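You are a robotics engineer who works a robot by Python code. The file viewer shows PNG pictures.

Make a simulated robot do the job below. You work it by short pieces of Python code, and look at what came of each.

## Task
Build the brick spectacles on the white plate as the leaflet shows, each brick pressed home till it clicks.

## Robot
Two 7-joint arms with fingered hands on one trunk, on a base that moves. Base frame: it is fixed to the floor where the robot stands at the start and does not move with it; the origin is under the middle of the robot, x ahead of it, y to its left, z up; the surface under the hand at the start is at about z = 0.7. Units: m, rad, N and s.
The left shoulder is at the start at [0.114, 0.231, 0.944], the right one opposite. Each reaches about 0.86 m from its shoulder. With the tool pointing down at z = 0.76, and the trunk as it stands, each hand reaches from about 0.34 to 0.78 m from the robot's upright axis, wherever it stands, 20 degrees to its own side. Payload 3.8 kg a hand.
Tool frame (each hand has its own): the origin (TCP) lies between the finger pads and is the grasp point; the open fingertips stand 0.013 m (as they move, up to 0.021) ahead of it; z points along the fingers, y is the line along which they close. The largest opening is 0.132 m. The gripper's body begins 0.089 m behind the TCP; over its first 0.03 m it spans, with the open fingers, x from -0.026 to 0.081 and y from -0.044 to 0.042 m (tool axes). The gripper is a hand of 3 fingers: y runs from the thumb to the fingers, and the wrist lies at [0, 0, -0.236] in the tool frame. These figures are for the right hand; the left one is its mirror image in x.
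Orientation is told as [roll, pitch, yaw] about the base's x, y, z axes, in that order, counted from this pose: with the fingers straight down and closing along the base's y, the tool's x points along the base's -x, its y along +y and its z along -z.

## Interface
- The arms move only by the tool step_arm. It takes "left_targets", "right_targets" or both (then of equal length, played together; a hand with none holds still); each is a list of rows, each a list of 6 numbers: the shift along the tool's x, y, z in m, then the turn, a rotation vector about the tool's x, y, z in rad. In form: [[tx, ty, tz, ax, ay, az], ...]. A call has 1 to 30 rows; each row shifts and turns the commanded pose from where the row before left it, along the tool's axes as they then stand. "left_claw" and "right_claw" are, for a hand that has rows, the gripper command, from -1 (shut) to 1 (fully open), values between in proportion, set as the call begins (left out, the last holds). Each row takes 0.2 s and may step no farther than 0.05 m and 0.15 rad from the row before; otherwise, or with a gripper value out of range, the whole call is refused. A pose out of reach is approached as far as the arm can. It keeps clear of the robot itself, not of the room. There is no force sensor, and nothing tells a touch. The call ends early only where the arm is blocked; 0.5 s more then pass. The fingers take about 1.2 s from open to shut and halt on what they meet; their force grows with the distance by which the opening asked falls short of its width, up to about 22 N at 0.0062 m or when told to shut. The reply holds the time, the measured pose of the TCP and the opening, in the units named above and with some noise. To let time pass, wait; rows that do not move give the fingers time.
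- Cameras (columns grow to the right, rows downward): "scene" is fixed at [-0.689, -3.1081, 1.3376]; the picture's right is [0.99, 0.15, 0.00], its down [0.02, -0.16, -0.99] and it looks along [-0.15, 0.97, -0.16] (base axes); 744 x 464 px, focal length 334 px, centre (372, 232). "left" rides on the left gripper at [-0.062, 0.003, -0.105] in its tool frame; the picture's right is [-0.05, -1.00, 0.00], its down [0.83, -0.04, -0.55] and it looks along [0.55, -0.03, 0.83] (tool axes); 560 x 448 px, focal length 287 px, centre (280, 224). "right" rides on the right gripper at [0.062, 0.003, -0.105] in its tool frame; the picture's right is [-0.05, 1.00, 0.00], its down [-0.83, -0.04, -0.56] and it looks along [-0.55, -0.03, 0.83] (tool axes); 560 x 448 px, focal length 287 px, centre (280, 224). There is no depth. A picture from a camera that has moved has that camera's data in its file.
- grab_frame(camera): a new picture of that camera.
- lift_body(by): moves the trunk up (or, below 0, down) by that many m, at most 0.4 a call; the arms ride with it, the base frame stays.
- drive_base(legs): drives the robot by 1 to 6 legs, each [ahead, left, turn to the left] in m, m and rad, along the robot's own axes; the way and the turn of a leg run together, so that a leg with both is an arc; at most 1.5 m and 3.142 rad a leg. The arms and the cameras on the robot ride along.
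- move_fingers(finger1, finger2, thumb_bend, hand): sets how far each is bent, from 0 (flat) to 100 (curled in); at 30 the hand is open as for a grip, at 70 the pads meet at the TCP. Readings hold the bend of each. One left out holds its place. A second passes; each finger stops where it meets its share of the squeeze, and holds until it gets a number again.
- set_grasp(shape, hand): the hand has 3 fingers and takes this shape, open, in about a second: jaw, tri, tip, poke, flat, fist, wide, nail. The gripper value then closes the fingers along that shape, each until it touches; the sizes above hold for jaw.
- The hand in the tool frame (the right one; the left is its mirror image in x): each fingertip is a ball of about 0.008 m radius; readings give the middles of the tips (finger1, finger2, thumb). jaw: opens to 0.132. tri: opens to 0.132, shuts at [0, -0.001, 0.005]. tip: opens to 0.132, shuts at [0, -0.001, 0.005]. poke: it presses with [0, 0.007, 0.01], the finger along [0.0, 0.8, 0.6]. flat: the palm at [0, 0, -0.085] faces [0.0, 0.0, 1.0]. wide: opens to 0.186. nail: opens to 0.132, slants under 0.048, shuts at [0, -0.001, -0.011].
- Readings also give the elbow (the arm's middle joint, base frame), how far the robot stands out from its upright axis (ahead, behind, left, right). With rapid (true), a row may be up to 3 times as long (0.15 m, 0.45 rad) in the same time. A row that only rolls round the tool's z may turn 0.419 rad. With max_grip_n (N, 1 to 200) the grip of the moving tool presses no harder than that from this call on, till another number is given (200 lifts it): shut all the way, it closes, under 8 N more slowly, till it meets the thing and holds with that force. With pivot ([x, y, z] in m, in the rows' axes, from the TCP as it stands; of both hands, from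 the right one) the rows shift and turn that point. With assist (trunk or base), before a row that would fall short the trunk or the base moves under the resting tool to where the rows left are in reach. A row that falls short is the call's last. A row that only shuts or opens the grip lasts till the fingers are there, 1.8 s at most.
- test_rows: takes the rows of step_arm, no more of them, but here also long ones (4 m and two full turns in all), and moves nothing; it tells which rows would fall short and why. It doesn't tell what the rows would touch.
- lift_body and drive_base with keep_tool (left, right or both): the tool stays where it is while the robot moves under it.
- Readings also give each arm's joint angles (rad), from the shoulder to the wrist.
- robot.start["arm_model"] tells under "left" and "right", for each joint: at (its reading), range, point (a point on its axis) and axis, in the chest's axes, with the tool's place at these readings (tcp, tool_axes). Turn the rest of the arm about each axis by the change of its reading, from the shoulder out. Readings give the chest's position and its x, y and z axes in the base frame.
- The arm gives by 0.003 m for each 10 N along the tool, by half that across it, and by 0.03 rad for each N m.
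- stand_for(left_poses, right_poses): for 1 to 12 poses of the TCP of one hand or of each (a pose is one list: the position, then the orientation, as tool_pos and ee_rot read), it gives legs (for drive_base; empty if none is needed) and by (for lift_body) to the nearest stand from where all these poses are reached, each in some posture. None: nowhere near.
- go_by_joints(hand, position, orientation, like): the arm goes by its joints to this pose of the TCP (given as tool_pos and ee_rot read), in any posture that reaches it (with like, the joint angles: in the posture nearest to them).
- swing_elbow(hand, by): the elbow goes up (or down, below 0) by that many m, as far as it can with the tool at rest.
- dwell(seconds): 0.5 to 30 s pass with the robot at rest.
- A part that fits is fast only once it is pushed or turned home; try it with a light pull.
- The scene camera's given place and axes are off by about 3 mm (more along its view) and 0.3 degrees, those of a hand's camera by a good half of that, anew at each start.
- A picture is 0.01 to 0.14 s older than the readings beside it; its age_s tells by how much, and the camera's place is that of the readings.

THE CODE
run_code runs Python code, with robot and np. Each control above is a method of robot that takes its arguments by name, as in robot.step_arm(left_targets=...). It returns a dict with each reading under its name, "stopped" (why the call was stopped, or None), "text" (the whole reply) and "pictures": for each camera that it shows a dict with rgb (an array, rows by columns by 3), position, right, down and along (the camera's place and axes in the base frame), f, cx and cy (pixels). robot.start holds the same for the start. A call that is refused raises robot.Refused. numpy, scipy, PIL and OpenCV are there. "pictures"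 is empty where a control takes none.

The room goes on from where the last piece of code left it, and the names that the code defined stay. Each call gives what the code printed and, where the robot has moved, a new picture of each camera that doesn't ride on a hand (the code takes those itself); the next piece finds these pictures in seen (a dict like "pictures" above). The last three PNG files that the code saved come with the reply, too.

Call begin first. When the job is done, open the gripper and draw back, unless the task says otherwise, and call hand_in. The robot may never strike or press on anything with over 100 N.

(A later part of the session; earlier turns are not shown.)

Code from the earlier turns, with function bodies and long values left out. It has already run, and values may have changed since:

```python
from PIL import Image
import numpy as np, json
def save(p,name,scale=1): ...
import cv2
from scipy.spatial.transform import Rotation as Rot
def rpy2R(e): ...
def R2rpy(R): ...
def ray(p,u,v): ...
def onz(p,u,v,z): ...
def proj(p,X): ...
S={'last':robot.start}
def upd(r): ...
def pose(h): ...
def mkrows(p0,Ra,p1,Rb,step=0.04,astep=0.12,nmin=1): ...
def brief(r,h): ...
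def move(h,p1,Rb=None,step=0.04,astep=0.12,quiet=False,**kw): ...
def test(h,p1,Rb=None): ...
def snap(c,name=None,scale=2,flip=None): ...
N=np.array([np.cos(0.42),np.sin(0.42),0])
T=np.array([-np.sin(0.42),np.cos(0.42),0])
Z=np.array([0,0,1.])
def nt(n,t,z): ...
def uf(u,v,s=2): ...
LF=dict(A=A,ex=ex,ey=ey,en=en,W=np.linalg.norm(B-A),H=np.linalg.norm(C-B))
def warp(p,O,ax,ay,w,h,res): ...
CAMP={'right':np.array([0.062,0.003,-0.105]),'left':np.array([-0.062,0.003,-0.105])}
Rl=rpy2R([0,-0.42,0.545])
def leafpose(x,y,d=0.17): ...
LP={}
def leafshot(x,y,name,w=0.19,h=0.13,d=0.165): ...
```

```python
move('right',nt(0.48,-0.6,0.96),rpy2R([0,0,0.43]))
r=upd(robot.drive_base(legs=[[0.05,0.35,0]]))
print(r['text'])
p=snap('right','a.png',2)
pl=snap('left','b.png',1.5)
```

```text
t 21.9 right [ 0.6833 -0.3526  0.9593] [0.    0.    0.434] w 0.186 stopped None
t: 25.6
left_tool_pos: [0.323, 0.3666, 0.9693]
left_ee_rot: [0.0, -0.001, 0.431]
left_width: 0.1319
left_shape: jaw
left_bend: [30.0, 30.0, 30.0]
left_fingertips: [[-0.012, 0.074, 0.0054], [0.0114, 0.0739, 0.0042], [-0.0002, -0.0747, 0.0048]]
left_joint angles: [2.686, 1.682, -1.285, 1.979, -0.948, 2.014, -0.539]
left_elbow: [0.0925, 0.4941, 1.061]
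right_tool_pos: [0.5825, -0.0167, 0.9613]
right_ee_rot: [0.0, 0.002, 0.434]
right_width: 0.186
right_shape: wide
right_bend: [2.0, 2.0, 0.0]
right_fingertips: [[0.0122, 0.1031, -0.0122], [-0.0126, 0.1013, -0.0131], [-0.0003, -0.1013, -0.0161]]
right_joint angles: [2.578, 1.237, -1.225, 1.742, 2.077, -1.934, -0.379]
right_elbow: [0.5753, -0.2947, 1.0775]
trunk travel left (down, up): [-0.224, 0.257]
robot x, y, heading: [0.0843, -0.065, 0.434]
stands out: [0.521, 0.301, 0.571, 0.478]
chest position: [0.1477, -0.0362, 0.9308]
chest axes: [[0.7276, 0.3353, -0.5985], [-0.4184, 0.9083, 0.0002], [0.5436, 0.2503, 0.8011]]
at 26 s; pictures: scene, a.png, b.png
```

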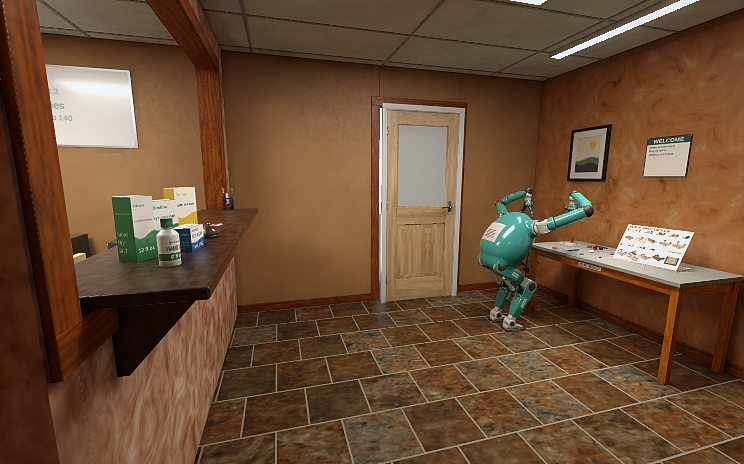

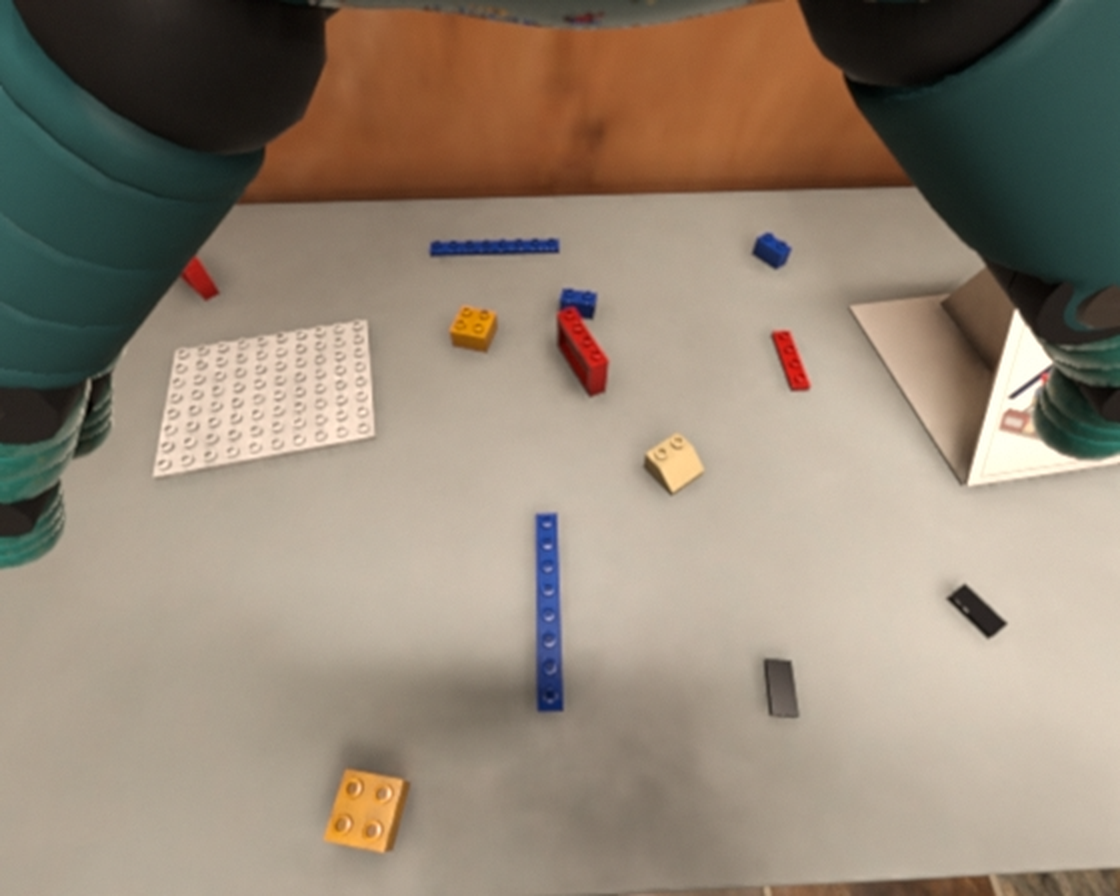

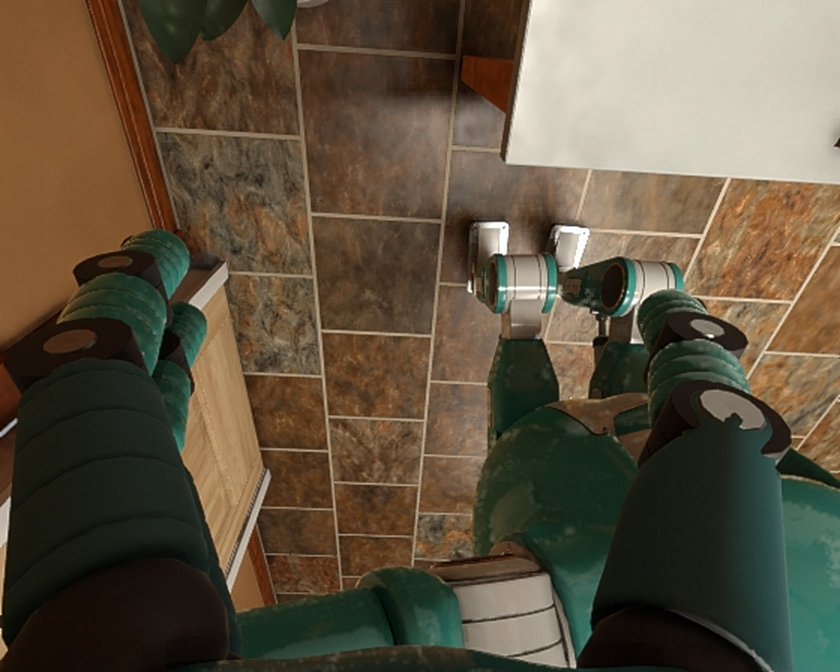

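```python
def NT(x): return np.array([x@N,x@T,x[2]])
obs=dict(plFL=(154,476,.706),plFR=(375,436,.706),plBR=(367,320,.706),plBL=(176,349,.706),or1=(364,810,.719),or2=(473,321,.719),b8a0=(550,696,.706),b8a1=(547,523,.706),b8b0=(438,246,.706),b8b1=(552,243,.706),
 b2a=(579,296,.719),b2b=(773,243,.719),win1a=(568,315,.738),win1b=(597,359,.738),win2=(210,295,.70),tan=(672,460,.715),red=(791,360,.706),k1=(781,688,.706),k2=(977,609,.706),e0=(500,893,.7),e1=(1110,875,.7),w0=(250,203,.7),w1=(900,188,.7))
P0={}
for k,(u,v,z) in obs.items():
    P0[k]=onz(p,*uf(u,v),z); print(k,P0[k].round(3),NT(P0[k]).round(3))
rs=[robot.dwell(seconds=0.5) for i in range(10)]
print(np.array([r['right_tool_pos']+r['right_ee_rot'] if isinstance(r['right_tool_pos'],list) else list(r['right_tool_pos'])+list(r['right_ee_rot']) for r in rs]))
gs=[robot.grab_frame(camera='right') for i in range(6)]
print(gs[0].keys())
for g in gs: q=g['pictures']['right'];print(q['position'],q['along'],q['age_s'])
```

```text
plFL [0.614 0.317 0.706] [0.69  0.04  0.706]
plFR [0.704 0.187 0.706] [ 0.719 -0.117  0.706]
plBR [0.809 0.261 0.706] [ 0.845 -0.092  0.706]
plBL [0.719 0.393 0.706] [0.817 0.066 0.706]
or1 [0.495 0.058 0.719] [ 0.476 -0.149  0.719]
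or2 [0.832 0.165 0.719] [ 0.827 -0.188  0.719]
b8a0 [ 0.583 -0.008  0.706] [ 0.529 -0.245  0.706]
b8a1 [0.686 0.037 0.706] [ 0.641 -0.246  0.706]
b8b0 [0.924 0.252 0.706] [ 0.946 -0.147  0.706]
b8b1 [0.97  0.15  0.706] [ 0.946 -0.259  0.706]
b2a [0.894 0.093 0.719] [ 0.854 -0.28   0.719]
b2b [ 1.032 -0.053  0.719] [ 0.921 -0.469  0.719]
win1a [0.85  0.086 0.738] [ 0.811 -0.268  0.738]
win1b [0.813 0.048 0.738] [ 0.762 -0.288  0.738]
win2 [0.788 0.42  0.7  ] [0.891 0.062 0.7  ]
tan [ 0.762 -0.03   0.715] [ 0.683 -0.338  0.715]
red [ 0.901 -0.095  0.706] [ 0.784 -0.454  0.706]
k1 [ 0.638 -0.133  0.706] [ 0.528 -0.381  0.706]
k2 [ 0.731 -0.24   0.706] [ 0.57  -0.517  0.706]
e0 [ 0.489 -0.02   0.7  ] [ 0.438 -0.217  0.7  ]
e1 [ 0.612 -0.306  0.7  ] [ 0.434 -0.529  0.7  ]
w0 [0.919 0.479 0.7  ] [1.035 0.062 0.7  ]
w1 [ 1.206 -0.165  0.7  ] [ 1.034 -0.643  0.7  ]
[[ 0.5824 -0.0162  0.9612  0.      0.002   0.434 ]
 [ 0.5825 -0.0162  0.9612  0.      0.002   0.434 ]
 [ 0.5825 -0.0162  0.9612  0.      0.002   0.434 ]
 [ 0.5825 -0.0162  0.9612  0.      0.002   0.434 ]
 [ 0.5825 -0.0162  0.9612  0.      0.002   0.434 ]
 [ 0.5825 -0.0162  0.9612  0.      0.002   0.434 ]
 [ 0.5825 -0.0162  0.9612  0.      0.002   0.434 ]
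 [ 0.5825 -0.0162  0.9612  0.      0.002   0.434 ]
 [ 0.5825 -0.0162  0.9612  0.      0.002   0.434 ]
 [ 0.5825 -0.0162  0.9612  0.      0.002   0.434 ]]
dict_keys(['stopped', 'text', 'taken', 'pictures'])
[ 0.5251 -0.0377  1.0654] [ 0.5135  0.2074 -0.8327] 0.04
[ 0.5251 -0.0377  1.0654] [ 0.5135  0.2074 -0.8327] 0.04
[ 0.5251 -0.0377  1.0654] [ 0.5135  0.2074 -0.8327] 0.04
[ 0.5251 -0.0377  1.0654] [ 0.5135  0.2074 -0.8327] 0.04
[ 0.5251 -0.0377  1.0654] [ 0.5135  0.2074 -0.8327] 0.04
[ 0.5251 -0.0377  1.0654] [ 0.5135  0.2074 -0.8327] 0.04
at 31 s; pictures: scene
```

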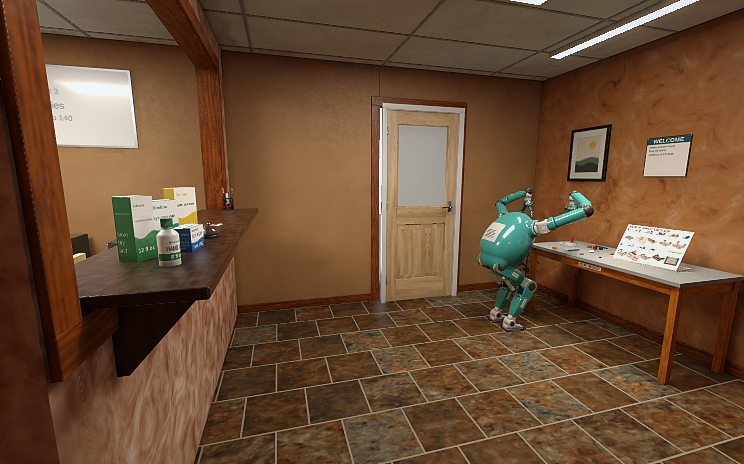

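```python
ps=robot.start['pictures']['scene']
def ony(p,u,v,y):
    d=ray(p,u,v); return p['position']+d*(y-p['position'][1])/d[1]
im=Image.fromarray(ps['rgb']).crop((460,180,580,340)).resize((720,960),Image.LANCZOS);im.save('a.png')
for k,(u,v,y) in dict(knee=(521,285,-0.15),chest=(521,235,0),belly=(510,255,0),belly2=(500,262,0),toe=(509,325,-0.15)).items(): print(k,ony(ps,u,v,y).round(3))
print(np.abs(gs[0]['pictures']['right']['rgb'].astype(int)-gs[1]['pictures']['right']['rgb']).mean())
```

```text
knee [ 0.171 -0.15   0.404]
chest [0.182 0.    0.821]
belly [0.101 0.    0.634]
belly2 [0.018 0.    0.566]
toe [ 0.096 -0.15   0.028]
1.7028061224489797
at 31 s; pictures: a.png
```

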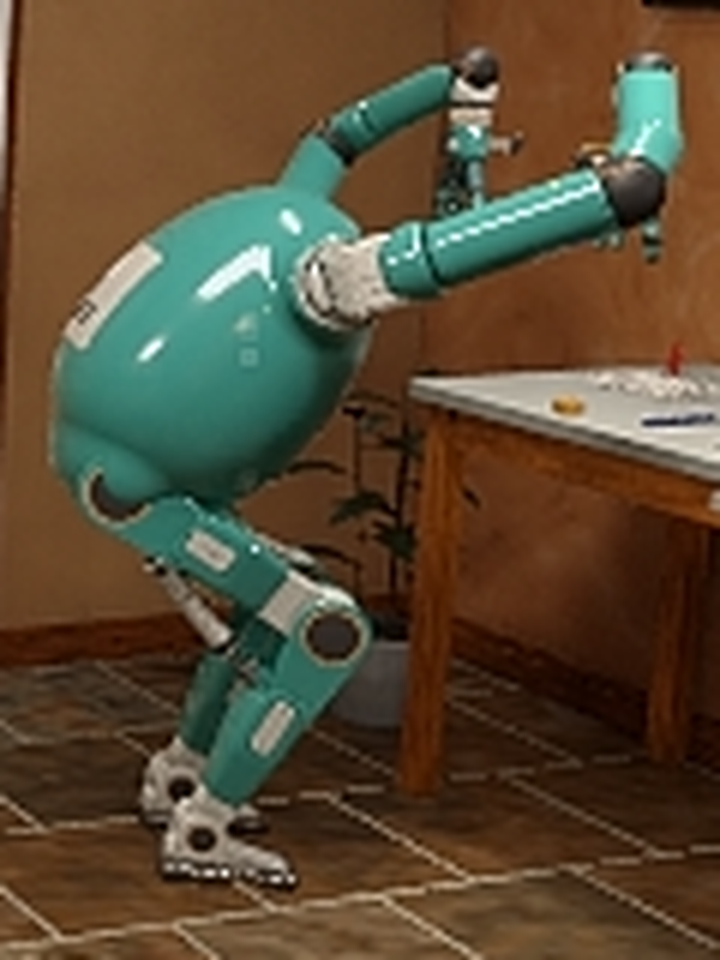

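```python
for u,v in [(105,20),(170,225)]: print(NT(onz(pl,u/1.5,v/1.5,0)).round(3))
print('corner',NT(onz(pl,506/1.5,162/1.5,0.7)).round(3))
r=upd(robot.drive_base(legs=[[0.13,0,0]]))
print(r['robot x, y, heading'],r['stopped'])
PY=0.615
PC=(P0['plFL']+P0['plFR']+P0['plBL']+P0['plBR'])/4
def viewpose(h,target,R,d):
    al=R@np.array([-0.55 if h=='right' else 0.55,-0.03,0.83]); al/=np.linalg.norm(al)
    return target-al*d-R@CAMP[h]
Rv=rpy2R([0,0,PY])
q=viewpose('right',PC,Rv,0.22);print(q)
test('right',q,Rv)
```

```text
[0.514 0.841 0.   ]
[0.092 0.819 0.   ]
corner [0.433 0.131 0.7  ]
[0.2042, -0.0111, 0.435] None
[0.66093365 0.25810327 0.7843071 ]
every row is in reach
right fingertips at the last pose, as now bent (base frame): [[0.591, 0.334, 0.8], [0.61, 0.348, 0.8], [0.718, 0.174, 0.803]]
at 32 s; pictures: scene
```

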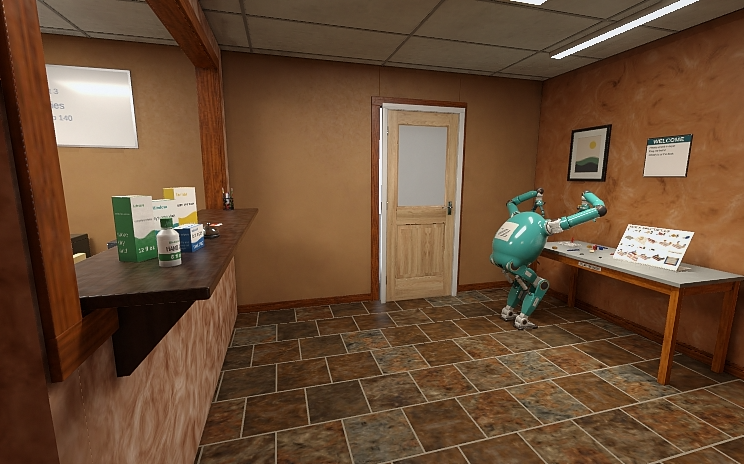

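```python
def snapavg(c,n=4):
    ps=[snap(c) for i in range(n)]
    p=dict(ps[-1]); p['rgb']=np.mean([q['rgb'] for q in ps],0)
    p['tool']=pose(c); return p
def show(p,name,scale=2,flip=False,box=None):
    im=Image.fromarray(np.clip(np.asarray(p['rgb']),0,255).astype(np.uint8))
    if box: im=im.crop(box)
    if flip: im=im.rotate(180)
    im.resize((int(im.width*scale),int(im.height*scale)),Image.LANCZOS).save(name)
move('right',q+[0,0,0.08],Rv)
move('right',q,Rv)
upd(robot.dwell(seconds=0.5))
p=snapavg('right');show(p,'a.png',2,True)
print(S['last']['text'])
```

```text
t 33.7 right [0.662  0.2585 0.8664] [-0.004  0.     0.616] w 0.186 stopped None
t 34.6 right [0.6581 0.2575 0.7844] [ 0.003 -0.006  0.613] w 0.186 stopped None
t: 35.1
left_tool_pos: [0.44, 0.4217, 0.9696]
left_ee_rot: [-0.001, -0.001, 0.432]
left_width: 0.1319
left_shape: jaw
left_bend: [30.0, 30.0, 30.0]
left_fingertips: [[-0.012, 0.074, 0.0054], [0.0114, 0.0739, 0.0042], [-0.0002, -0.0747, 0.0048]]
left_joint angles: [2.665, 1.681, -1.26, 1.979, -0.949, 2.018, -0.536]
left_elbow: [0.2082, 0.5471, 1.0618]
right_tool_pos: [0.6576, 0.2562, 0.7858]
right_ee_rot: [0.003, -0.006, 0.613]
right_width: 0.186
right_shape: wide
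right_bend: [2.0, 2.0, 0.0]
right_fingertips: [[0.0122, 0.1031, -0.0122], [-0.0126, 0.1013, -0.0131], [-0.0003, -0.1013, -0.0161]]
right_joint angles: [2.388, 0.621, -1.388, 1.447, 1.782, -1.592, -0.403]
right_elbow: [0.6923, -0.0384, 1.0052]
trunk travel left (down, up): [-0.224, 0.257]
robot x, y, heading: [0.2042, -0.0111, 0.435]
stands out: [0.57, 0.301, 0.571, 0.309]
chest position: [0.2643, 0.0187, 0.9315]
chest axes: [[0.7276, 0.3352, -0.5985], [-0.4184, 0.9083, 0.0], [0.5436, 0.2504, 0.8011]]
at 35 s; pictures: scene, a.png
```

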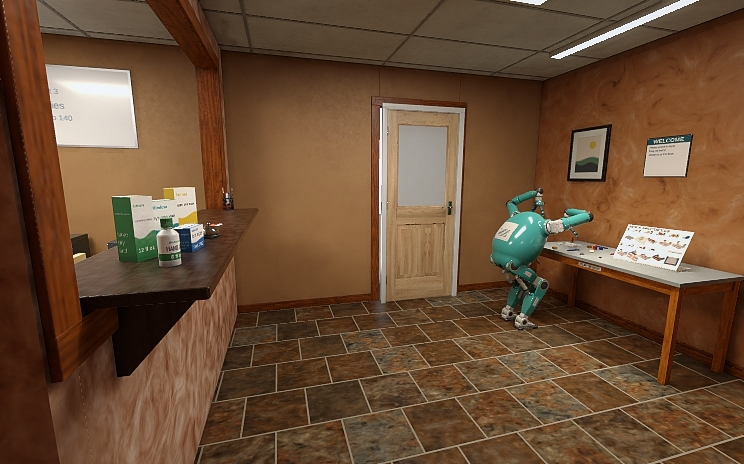

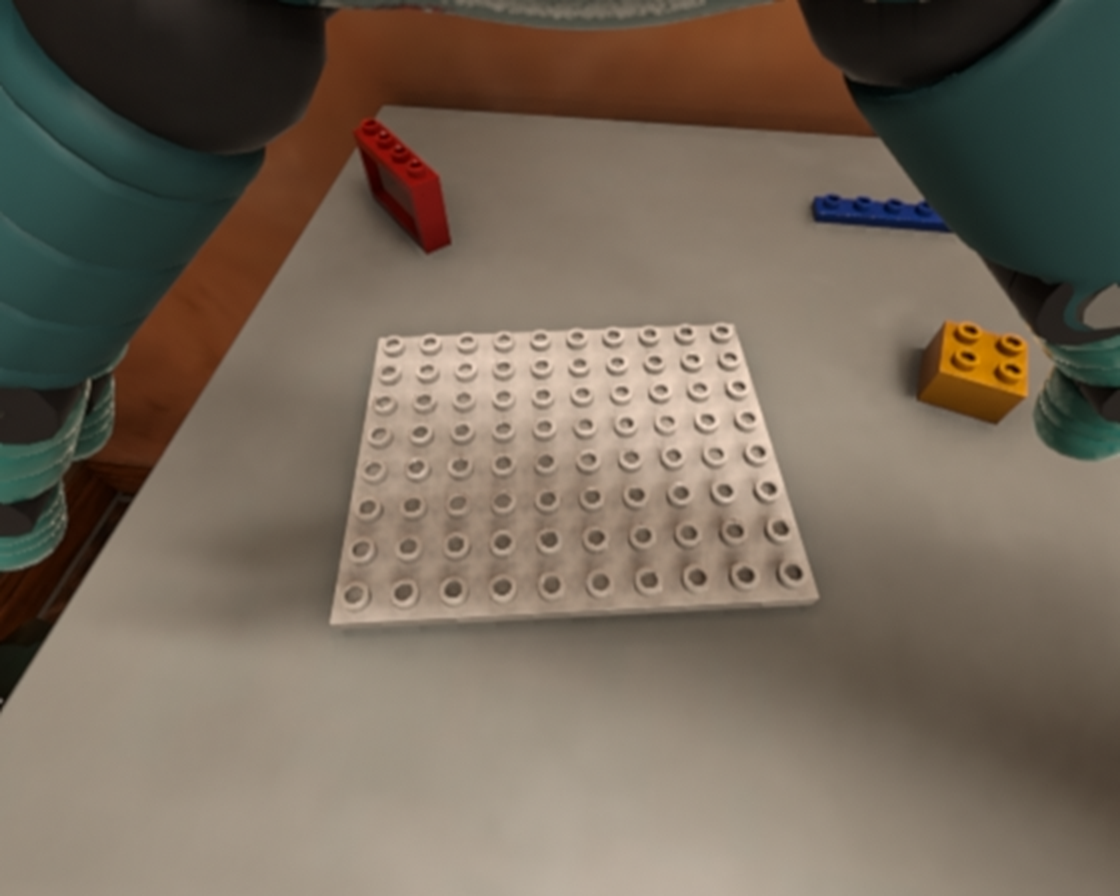

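```python
cs=[onz(p,*uf(u,v),0.7096) for u,v in [(354,594),(792,572),(722,329),(393,343)]]
print(np.round(cs,4),[np.linalg.norm(cs[i]-cs[(i+1)%4]) for i in range(4)])
def fit2d(A,B):
    ca,cb=A.mean(0),B.mean(0);H=(A-ca).T@(B-cb);th=np.arctan2(H[0,1]-H[1,0],H[0,0]+H[1,1])
    R=np.array([[np.cos(th),-np.sin(th)],[np.sin(th),np.cos(th)]]);return th,cb-R@ca
PIT=0.016
th,o=fit2d(np.array([[0,0],[9,0],[9,7],[0,7]])*PIT,np.array(cs)[:,:2]);print(th+np.pi/2,o)
exP=np.array([np.cos(th),np.sin(th),0]);eyP=np.array([-np.sin(th),np.cos(th),0]);OP=np.array([*o,0.7096])
W=warp(p,OP-0.016*exP-0.016*eyP,exP,eyP,0.176,0.144,0.00016)
Image.fromarray(W).save('a.png')
```

```text
[[0.6252 0.3151 0.7096]
 [0.7078 0.198  0.7096]
 [0.8003 0.2626 0.7096]
 [0.7169 0.3798 0.7096]] [np.float64(0.1433696650368241), np.float64(0.11285706450685172), np.float64(0.1438983592277469), np.float64(0.11223274703639899)]
0.6146615876306147 [0.62528268 0.31541891]
at 35 s; pictures: a.png
```

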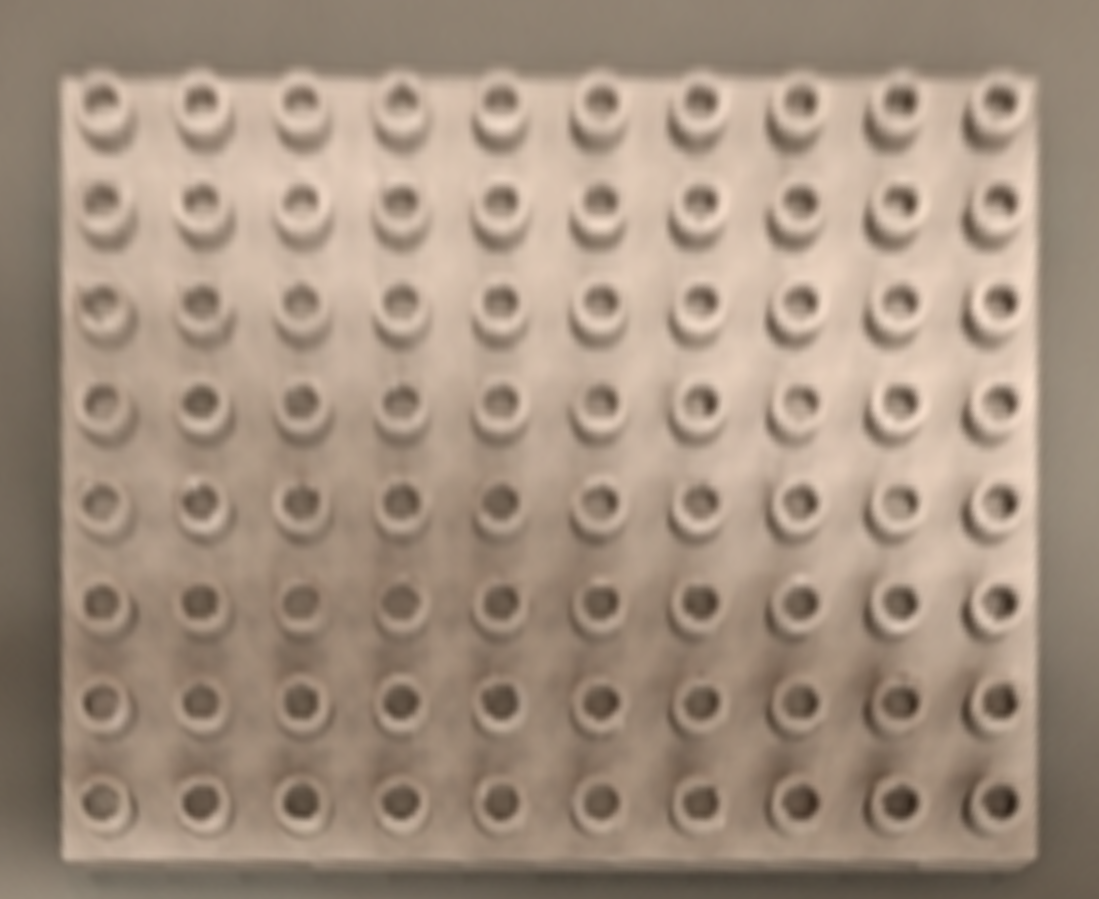

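```python
from scipy.optimize import least_squares
from scipy import ndimage as ndi
def gray(p,ch=None):
    a=np.asarray(p['rgb'],np.float32)
    return a.mean(2) if ch is None else a[...,ch]
def patch(p,g,C,ax,ay,half,res):
    n=int(round(half/res)); xs=np.arange(-n,n+1)*res
    X,Y=np.meshgrid(xs,xs)
    uv=(proj(p,C+X[...,None]*ax+Y[...,None]*ay)-0.5).astype(np.float32)
    ok=(uv[...,0].min()>1)&(uv[...,1].min()>1)&(uv[...,0].max()<g.shape[1]-2)&(uv[...,1].max()<g.shape[0]-2)
    return cv2.remap(g,uv[...,0],uv[...,1],cv2.INTER_CUBIC),ok
ANG=np.arange(32)*2*np.pi/32
def findhole(p,g,C,ax,ay,search=0.002,r=0.003,res=0.0002):
    a,ok=patch(p,g,C,ax,ay,search+r+0.001,res)
    if not ok: return None
    a=np.log(np.maximum(a,1)+5); a=ndi.gaussian_filter(a,1.5)
    gy,gx=np.gradient(a); n=a.shape[0]//2; m=int(round(search/res))
    sc=np.zeros((2*m+1,2*m+1),np.float32)
    J,I=np.meshgrid(np.arange(-m,m+1),np.arange(-m,m+1))
    for t in ANG:
        c,s=np.cos(t),np.sin(t)
        gr=(gx*c+gy*s).astype(np.float32)
        v=cv2.remap(gr,(n+J+c*r/res).astype(np.float32),(n+I+s*r/res).astype(np.float32),cv2.INTER_LINEAR)
        sc+=np.sign(v)*np.sqrt(np.abs(v)+1e-3)-np.sign(v)*np.sqrt(1e-3)
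    sc/=len(ANG)
    i,j=np.unravel_index(sc.argmax(),sc.shape)
    if i in(0,2*m) or j in (0,2*m): return None
    di=0.5*(sc[i-1,j]-sc[i+1,j])/(sc[i-1,j]-2*sc[i,j]+sc[i+1,j]);dj=0.5*(sc[i,j-1]-sc[i,j+1])/(sc[i,j-1]-2*sc[i,j]+sc[i,j+1])
    X=C+(j+dj-m)*res*ax+(i+di-m)*res*ay
    return X,proj(p,X),float(sc[i,j])
IJ=[(i,j) for j in range(8) for i in range(10)]
def detect_plate(p,O,ex_,ey_,search=0.003,r=0.003,ij=IJ,thr=0.04):
    g=gray(p);out=[];rgb=np.asarray(p['rgb'],np.float32)
    for i,j in ij:
        C=O+i*PIT*ex_+j*PIT*ey_
        if (C-p['position'])@p['along']<0.03: continue
        h=findhole(p,g,C,ex_,ey_,search,r)
        if h is None or h[2]<thr: continue
        u,v=h[1]; col=rgb[int(v)-1:int(v)+2,int(u)-1:int(u)+2].mean((0,1))
        if col[0]<col[1]*0.9 or col[0]>col[1]*1.5 or col[2]>col[0]*1.2: continue
        out.append((i,j,u,v,h[2]))
    return np.array(out)
def camRt(p):
    Rc=np.stack([p['right'],p['down'],p['along']],1); U,_,Vt=np.linalg.svd(Rc); return U@Vt,np.array(p['position'])
def setcam(p,Rc,t):
    q=dict(p);q['right'],q['down'],q['along']=Rc.T;q['position']=t;return q
def pnp(p,X,uv,scale=0.3):
    Rc,t=camRt(p)
    def mk(x): return setcam(p,Rot.from_rotvec(x[3:]).as_matrix()@Rc,t+x[:3])
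    s=least_squares(lambda x:(proj(mk(x),X)-uv).ravel(),np.zeros(6),loss='cauchy',f_scale=scale,x_scale=[1e-3]*3+[5e-3]*3)
    return mk(s.x),s.fun.reshape(-1,2),s.x
for rr in [0.0026,0.0028,0.003,0.0032,0.0034]:
    D=detect_plate(p,OP,exP,eyP,r=rr)
    X=OP+D[:,:1]*PIT*exP+D[:,1:2]*PIT*eyP
    q,res,x=pnp(p,X,D[:,2:4])
    print(rr,len(D),D[:,4].mean().round(4),np.sqrt((res**2).mean()).round(3),x.round(4))
```

```text
0.0026 80 0.2264 0.081 [ 0.0004  0.0011  0.0004 -0.0033  0.001  -0.0008]
0.0028 80 0.219 0.078 [ 0.0004  0.0009  0.0004 -0.0027  0.0012 -0.0006]
0.003 80 0.2013 0.081 [ 0.0005  0.0009  0.0004 -0.0024  0.0014 -0.0006]
0.0032 80 0.1749 0.09 [ 0.0005  0.0009  0.0003 -0.0022  0.0014 -0.0006]
0.0034 80 0.1404 0.113 [ 0.0004  0.0009  0.     -0.002   0.0009 -0.0009]
at 35 s; pictures: none, as the robot has not moved
```

```python
VIEWS={'right':[],'left':[]}
def calview(h,yaw,pitch,roll,d,off=(0,0)):
    R=Rot.from_euler('z',yaw).as_matrix()@rpy2R([roll,pitch,0])
    q=viewpose(h,PC+off[0]*exP+off[1]*eyP,R,d)
    lo=min((q+R@np.array([x,y,0.0]))[2] for x in(-.03,.03) for y in(-.11,.11))
    if lo<0.765: print('low',lo);return
    p0,Ra=pose(h); rows=mkrows(p0,Ra,q,R,0.1,0.3)
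    t=robot.test_rows(**{h+'_targets':rows})['text']
    if 'every row' not in t: print(t[:150]);return
    move(h,q,R,quiet=True); upd(robot.dwell(seconds=0.5))
    p=snapavg(h,3); D=detect_plate(p,OP,exP,eyP,search=0.005,r=0.0028)
    X=OP+D[:,:1]*PIT*exP+D[:,1:2]*PIT*eyP
    qq,res,x=pnp(p,X,D[:,2:4])
    print(len(D),np.median(np.abs(res)).round(3),x.round(4),np.round(S['last'][h+'_joint angles'],2))
    p['D']=D;VIEWS[h].append(p)
for a in [(PY,0,0,0.22),(PY,0.3,0,0.21),(PY,0.5,0,0.22),(PY,0.2,0.3,0.24),(PY,0.2,-0.3,0.24),(PY+0.7,0.1,0,0.22),(PY+1.4,0.1,0,0.22),(PY+1.57,0,0,0.27),(PY+0.7,0.3,0,0.3),(PY,0.1,0,0.3,(0.05,0)),(PY-0.7,0.1,0,0.22),(PY-1.4,0.1,0,0.22),(PY-0.7,0,0,0.26,(0,0.04)),(PY,0,0,0.21,(-0.03,-0.03))]:
    calview('right',*a)
```

```text
80 0.047 [-0.0007  0.0007 -0.0005 -0.0016 -0.0005  0.0013] [ 2.38  0.61 -1.39  1.42  1.78 -1.6  -0.42]
80 0.048 [ 0.0004  0.0007 -0.0013 -0.0004 -0.0013  0.001 ] [ 2.38  0.36 -1.38  0.78  1.92 -1.86 -0.77]
right hand would fall short: row 1 (row 1: joint 6 at its end (1 is at the shoulder); short by 0.013 m and 0.105 rad; no clear posture reaches the las
80 0.053 [ 0.0002 -0.0001  0.0002 -0.0007  0.0009  0.0013] [ 2.27  0.74 -1.24  1.29  2.01 -1.61 -0.62]
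80 0.042 [ 0.0011  0.001  -0.0003 -0.0008  0.0028  0.0018] [ 2.5   0.17 -1.47  0.71  1.81 -1.98 -0.72]
80 0.048 [ 0.0008 -0.0008  0.0002 -0.0021 -0.0005  0.0003] [ 2.35  0.59 -1.35  1.27  1.77 -1.74 -1.25]
80 0.049 [ 0.0001 -0.0017  0.0002  0.0001  0.0022  0.0005] [ 2.35  0.58 -1.37  1.19  1.69 -1.73 -2.03]
80 0.043 [ 0.     -0.0024 -0.0007  0.0001  0.0005  0.0001] [ 2.35  0.72 -1.29  1.25  1.72 -1.74 -2.25]
80 0.055 [ 0.0006 -0.0013 -0.0006  0.0016 -0.0005  0.0003] [ 2.56  0.41 -1.49  0.85  1.96 -2.   -1.45]
80 0.052 [ 0.0011  0.0002  0.0001  0.     -0.0011  0.0023] [ 2.56  0.76 -1.5   1.45  2.06 -1.66 -0.52]
80 0.049 [ 0.0028  0.0014  0.0007 -0.0012  0.0021  0.0003] [ 2.53  0.49 -1.66  1.15  2.09 -1.46  0.08]
80 0.04 [ 0.0036 -0.0004  0.0009 -0.0003  0.0002  0.0005] [ 2.54  0.41 -1.69  1.    2.1  -1.42  0.7 ]
80 0.044 [ 0.0021  0.     -0.0001 -0.0013  0.0019 -0.0003] [ 2.56  0.37 -1.62  1.    2.01 -1.54  0.08]
80 0.045 [-0.0005  0.0001  0.0009 -0.0008  0.002   0.0005] [ 2.49  0.57 -1.55  1.47  1.9  -1.46 -0.35]
at 60 s; pictures: scene
```

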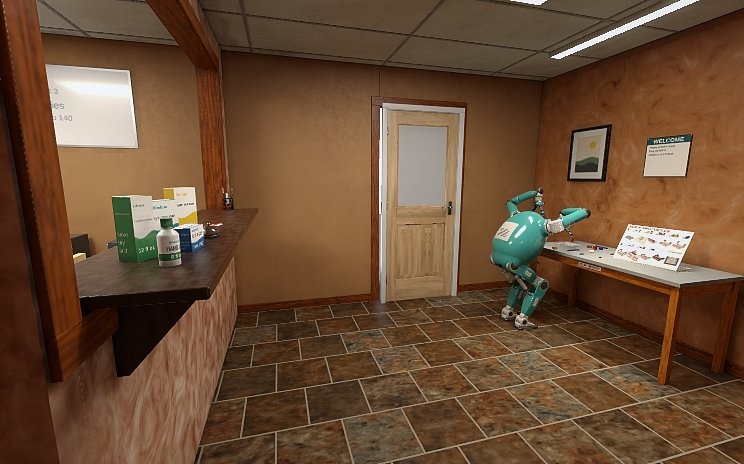

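```python
def nominal(h):
    ts=[];Rs=[]
    for p in VIEWS[h]:
        pt,Rt=p['tool'];Rc,t=camRt(p);ts.append(Rt.T@(t-pt));Rs.append(Rt.T@Rc)
    print(np.mean(ts,0),np.std(ts,0))
    return np.mean(ts,0),Rot.from_matrix(Rs).mean().as_matrix()
NOM={'right':nominal('right')}
def bundle(h,freef=False,sp=0.0005,sr=0.002):
    V=VIEWS[h];tn,Rn=NOM[h]
    def unpack(x):
        tc=tn+x[:3];Rc=Rn@Rot.from_rotvec(x[3:6]).as_matrix()
        O=OP+x[6:9];t_=th+x[9]
        return tc,Rc,O,np.array([np.cos(t_),np.sin(t_),0]),np.array([-np.sin(t_),np.cos(t_),0])
    def f(x):
        tc,Rc,O,ex_,ey_=unpack(x);out=[x[:3]/0.002,x[3:6]/0.004,[x[10]/(5 if freef else 1e-3),x[11]/(0.05 if freef else 1e-6),x[12]/(0.01 if freef else 1e-6),x[13]/(1 if freef else 1e-4),x[14]/(1 if freef else 1e-4)]]
        for k,p in enumerate(V):
            d=x[15+6*k:21+6*k];pt,Rt=p['tool'];pt=pt+d[:3];Rt=Rot.from_rotvec(d[3:]).as_matrix()@Rt
            D=p['D'];X=O+(D[:,:1]*ex_+D[:,1:2]*ey_)*PIT*(1+x[12])
            Y=(X-(pt+Rt@tc))@(Rt@Rc);n=Y[:,:2]/Y[:,2:];n=n*(1+x[11]*(n**2).sum(1,keepdims=True))
            uv=n*(286.7+x[10])+[280+x[13],224+x[14]]
            out+=[(uv-D[:,2:4]).ravel()/0.15,d[:3]/sp,d[3:]/sr]
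        return np.concatenate(out)
    s=least_squares(f,np.zeros(15+6*len(V)),x_scale='jac')
    cov=np.linalg.inv(s.jac.T@s.jac)
    np.set_printoptions(suppress=True,linewidth=160)
    print('x',s.x[:15].round(5));print('sd',np.sqrt(np.diag(cov))[:15].round(5));print('cost',s.cost)
    d=s.x[15:].reshape(-1,6);print('view noise',d.std(0).round(5))
    return unpack(s.x),d
b1,d=bundle('right',True);b0,d=bundle('right');print((d*1000).round(1));print(b0)
```

```text
[ 0.06131249  0.00401668 -0.10528937] [0.00106104 0.0012337  0.00092887]
x [ 0.00083  0.00145  0.0007   0.00026 -0.00004 -0.00112 -0.00229  0.00005 -0.00083  0.00035  0.29388 -0.00102  0.00025 -0.12283  0.03316]
sd [0.00051 0.00035 0.00101 0.00129 0.00129 0.00225 0.00042 0.00033 0.00085 0.00252 0.65018 0.00144 0.00381 0.13067 0.35417]
cost 319.2300241146011
view noise [0.00049 0.00066 0.00073 0.00142 0.00119 0.00104]
x [ 0.00066  0.00148  0.00086  0.00053  0.00017 -0.00099 -0.00225  0.00005 -0.00079  0.00017  0.      -0.       0.      -0.      -0.     ]
sd [0.00023 0.00035 0.00084 0.0006  0.00126 0.00225 0.00022 0.00031 0.00084 0.00252 0.001   0.      0.      0.0001  0.0001 ]
cost 320.6124599430273
view noise [0.00049 0.00067 0.00074 0.00141 0.00122 0.00104]
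[[-0.6 -1.5 -0.2 -0.6  0.6 -1.1]
 [-0.2 -0.7 -0.1 -0.4 -3.2  0.4]
 [ 0.7  0.5  0.2  1.2 -0.  -0.4]
 [ 0.4 -0.3  0.1 -0.1  1.6 -0.7]
 [ 0.4  0.2 -1.7 -0.8  1.   0.5]
 [-0.4 -0.7  0.6 -0.1  1.2 -0.7]
 [-0.   0.7  0.3 -1.7  1.7 -2. ]
 [-0.4  0.4 -1.   2.   0.6 -1. ]
 [ 0.2 -0.2 -0.1  1.8  0.6  1.6]
 [ 0.1  0.7  0.3 -2.   0.   0.7]
 [-0.5  0.3 -0.6 -1.8  0.4  1.2]
 [ 1.   0.8  1.  -2.6  1.6  1.2]
 [-0.6 -0.4  1.1 -1.6  1.2 -0.4]]
(array([ 0.06196812,  0.00550148, -0.10442866]), array([[-0.05188787, -0.83090949, -0.55398291],
       [ 0.99865244, -0.04262848, -0.02959935],
       [ 0.00097893, -0.55477223,  0.83200169]]), array([0.62302772, 0.31546841, 0.70881117]), array([ 0.57682335, -0.81686891,  0.        ]), array([0.81686891, 0.57682335, 0.        ]))
at 60 s; pictures: none, as the robot has not moved
```

```python
HE={'right':(b0[0],b0[1])}
OP,exP,eyP=b0[2],b0[3],b0[4]; th=np.arctan2(exP[1],exP[0]); PY=th+np.pi/2
PC=OP+4.5*PIT*exP+3.5*PIT*eyP
def PL(i,j,z=0): return OP+i*PIT*exP+j*PIT*eyP+z*Z
Rv=rpy2R([0,0,PY])
move('right',PC+[0,0,0.10],Rv)
def claw(h,c,**kw):
    return upd(robot.step_arm(**{h+'_targets':[[0]*6],h+'_claw':float(c)},**kw))
for sh in ['jaw','tri','tip','nail']:
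    upd(robot.set_grasp(shape=sh,hand='right'))
    for w in [0.05,0.032,0.016]:
        r=claw('right',w/0.132*2-1)
        print(sh,w,r['right_width'],r['right_bend'],r['right_fingertips'])
RL=Rot.from_euler('z',PY+np.pi/2).as_matrix()@rpy2R([0,0.45,0])
print(RL.round(2))
qL=viewpose('left',PC+[0,0,0.03],RL,0.33);print(qL,NT(qL))
test('left',qL,RL)
```

```text
t 61.4 right [0.713  0.2887 0.8104] [0.001 0.003 0.615] w 0.186 stopped None
jaw 0.05 0.0441 [58.0, 58.0, 56.0] [[0.0121, 0.0275, 0.0049], [-0.013, 0.0284, 0.0051], [0.0002, -0.0301, 0.0035]]
jaw 0.032 0.0322 [60.0, 60.0, 61.0] [[0.0124, 0.0243, 0.0048], [-0.0126, 0.024, 0.0049], [0.0, -0.0257, 0.0042]]
jaw 0.016 0.0151 [66.0, 66.0, 65.0] [[0.0118, 0.0151, 0.0047], [-0.012, 0.0152, 0.004], [-0.0008, -0.0166, 0.0044]]
tri 0.05 0.05 [55.0, 55.0, 55.0] [[0.0123, 0.0324, 0.0054], [-0.0123, 0.0335, 0.0048], [0.0001, -0.0329, 0.0044]]
tri 0.032 0.0333 [60.0, 60.0, 60.0] [[0.0121, 0.023, 0.0051], [-0.0119, 0.0235, 0.0051], [-0.0001, -0.0254, 0.0043]]
tri 0.016 0.0156 [66.0, 66.0, 65.0] [[0.0123, 0.0136, 0.0049], [-0.0125, 0.014, 0.0046], [0.0001, -0.0165, 0.0029]]
tip 0.05 0.0451 [57.0, 57.0, 56.0] [[0.0117, 0.0287, 0.0049], [-0.0121, 0.0293, 0.0044], [0.0, -0.0314, 0.0043]]
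tip 0.032 0.0307 [61.0, 61.0, 60.0] [[0.0123, 0.0224, 0.005], [-0.0119, 0.0227, 0.0051], [-0.0004, -0.0235, 0.0036]]
tip 0.016 0.0157 [66.0, 66.0, 65.0] [[0.0121, 0.0136, 0.0048], [-0.0113, 0.0139, 0.0051], [0.0, -0.0147, 0.0026]]
nail 0.05 0.0498 [58.0, 58.0, 42.0] [[0.0122, 0.0329, -0.0099], [-0.0124, 0.0321, -0.0099], [-0.0003, -0.0355, -0.01]]
nail 0.032 0.0311 [66.0, 66.0, 49.0] [[0.0125, 0.0233, -0.0107], [-0.0127, 0.0232, -0.0109], [-0.0008, -0.0243, -0.0124]]
nail 0.016 0.0157 [71.0, 71.0, 55.0] [[0.0113, 0.016, -0.0115], [-0.0123, 0.0159, -0.0102], [-0.0009, -0.0168, -0.012]]
[[ 0.52 -0.82  0.25]
 [-0.74 -0.58 -0.36]
 [ 0.43  0.   -0.9 ]]
[0.59955989 0.43375732 0.83956765] [0.72432059 0.1515822  0.83956765]
every row is in reach
left fingertips at the last pose, as now bent (base frame): [[0.534, 0.398, 0.829], [0.546, 0.38, 0.839], [0.661, 0.475, 0.835]]
at 84 s; pictures: scene
```

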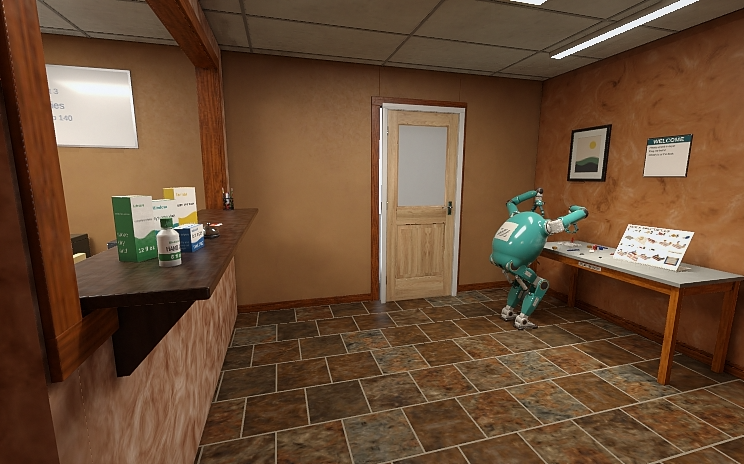

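```python
move('left',qL+[0,0,0.05],RL);move('left',qL,RL)
upd(robot.set_grasp(shape='wide',hand='left'))
move('right',PC+[0,0,0.05],Rv)
upd(robot.dwell(seconds=0.5))
pl=snapavg('left');pr=snapavg('right')
show(pl,'a.png',2,True);show(pr,'b.png',2,True)
print(S['last']['left_joint angles'],S['last']['left_elbow'])
```

```text
t 87.6 left [0.6007 0.4354 0.8897] [0.006 0.445 2.187] w 0.1319 stopped None
t 88.5 left [0.5985 0.4331 0.8374] [-0.003  0.451  2.184] w 0.1319 stopped None
t 90.1 right [0.71   0.2896 0.7595] [0.    0.002 0.616] w 0.0151 stopped None
[2.386, 1.611, -1.553, 1.77, -0.983, 1.279, 0.812] [0.2437, 0.5573, 1.0292]
at 91 s; pictures: scene, a.png, b.png
```

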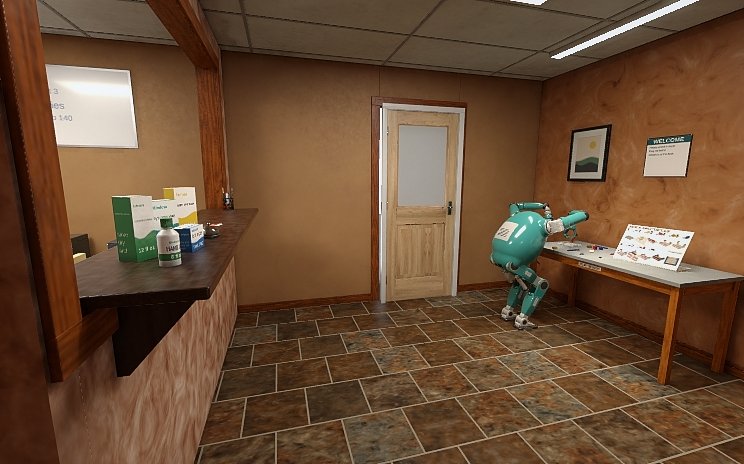

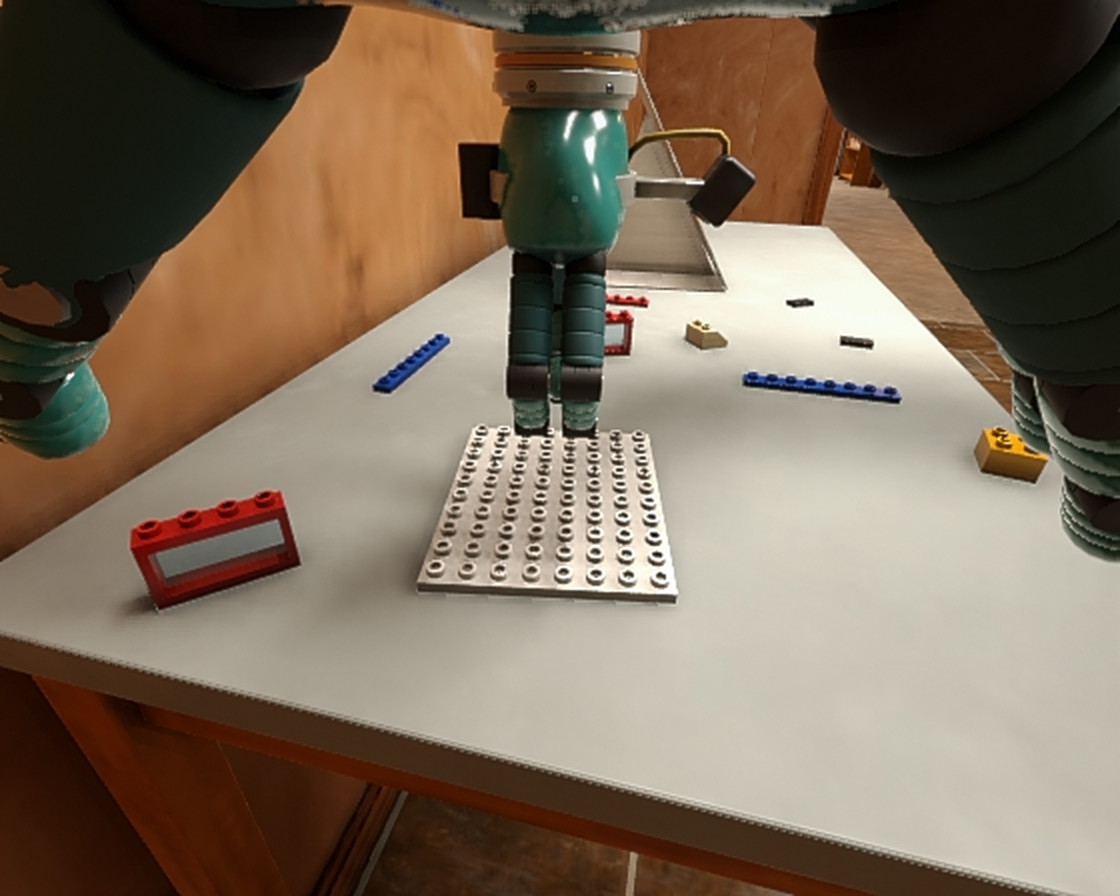

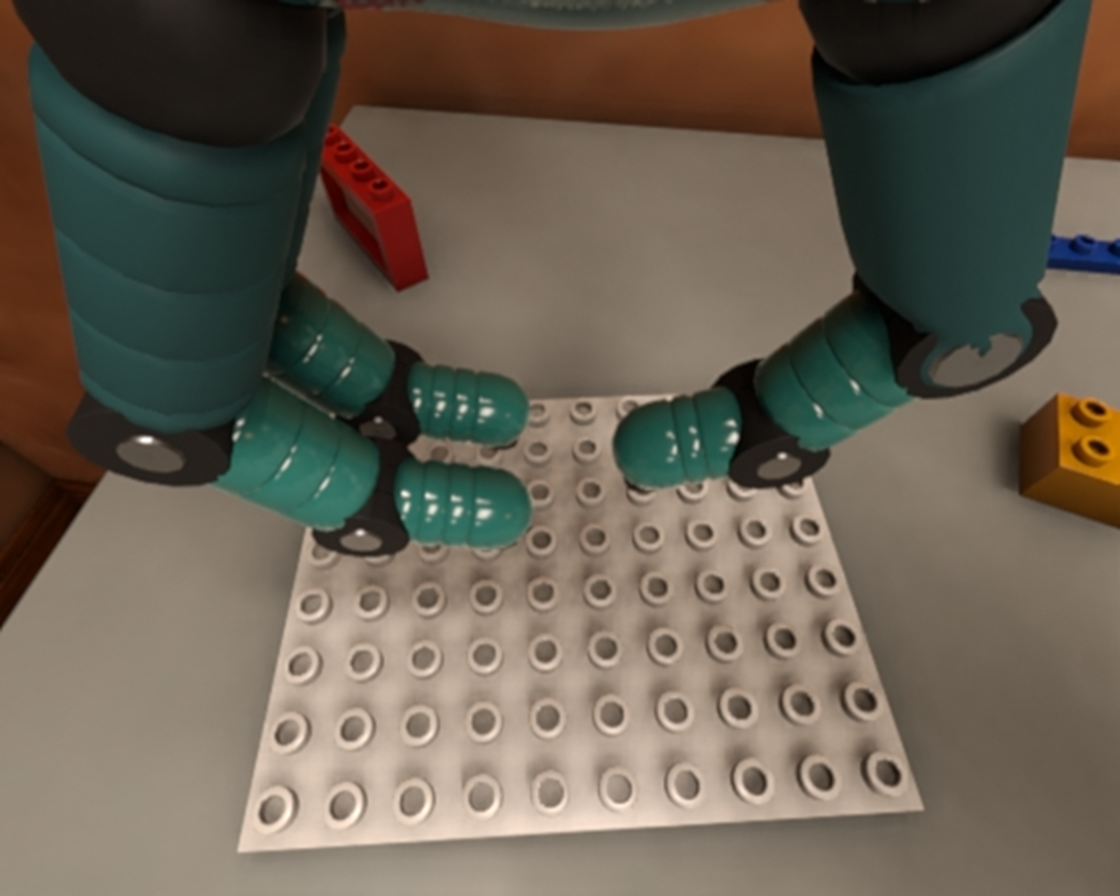

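```python
Rv2=rpy2R([0,0,PY+np.pi/2])
move('right',PC+[0,0,0.07],Rv2)
ims=[]
def crop3(p,X,half=60,scale=5):
    u,v=proj(p,X);u=int(u);v=int(v)
    return Image.fromarray(np.clip(p['rgb'],0,255).astype(np.uint8)).crop((u-half,v-half*3//4,u+half,v+half*3//4)).rotate(180).resize((2*half*scale,half*3//2*scale),Image.LANCZOS)
def tile(ims,name,nc=2):
    w,h=ims[0].size;nr=(len(ims)+nc-1)//nc
    M=Image.new('RGB',(w*nc,h*nr))
    for k,im in enumerate(ims): M.paste(im,(k%nc*w,k//nc*h))
    M.save(name)
for sh,w in [('nail',0.016),('jaw',0.016),('tip',0.016),('jaw',0.032)]:
    if S['last']['right_shape']!=sh: upd(robot.set_grasp(shape=sh,hand='right'))
    claw('right',w/0.132*2-1);upd(robot.dwell(seconds=0.5))
    pl=snapavg('left');ims.append(crop3(pl,pose('right')[0]+[0,0,0.015]))
tile(ims,'a.png')
pr=snapavg('right');show(pr,'b.png',1.5,True)
```

```text
t 94.0 right [0.7094 0.2887 0.7801] [-0.008 -0.001  2.187] w 0.0151 stopped None
at 106 s; pictures: scene, a.png, b.png
```

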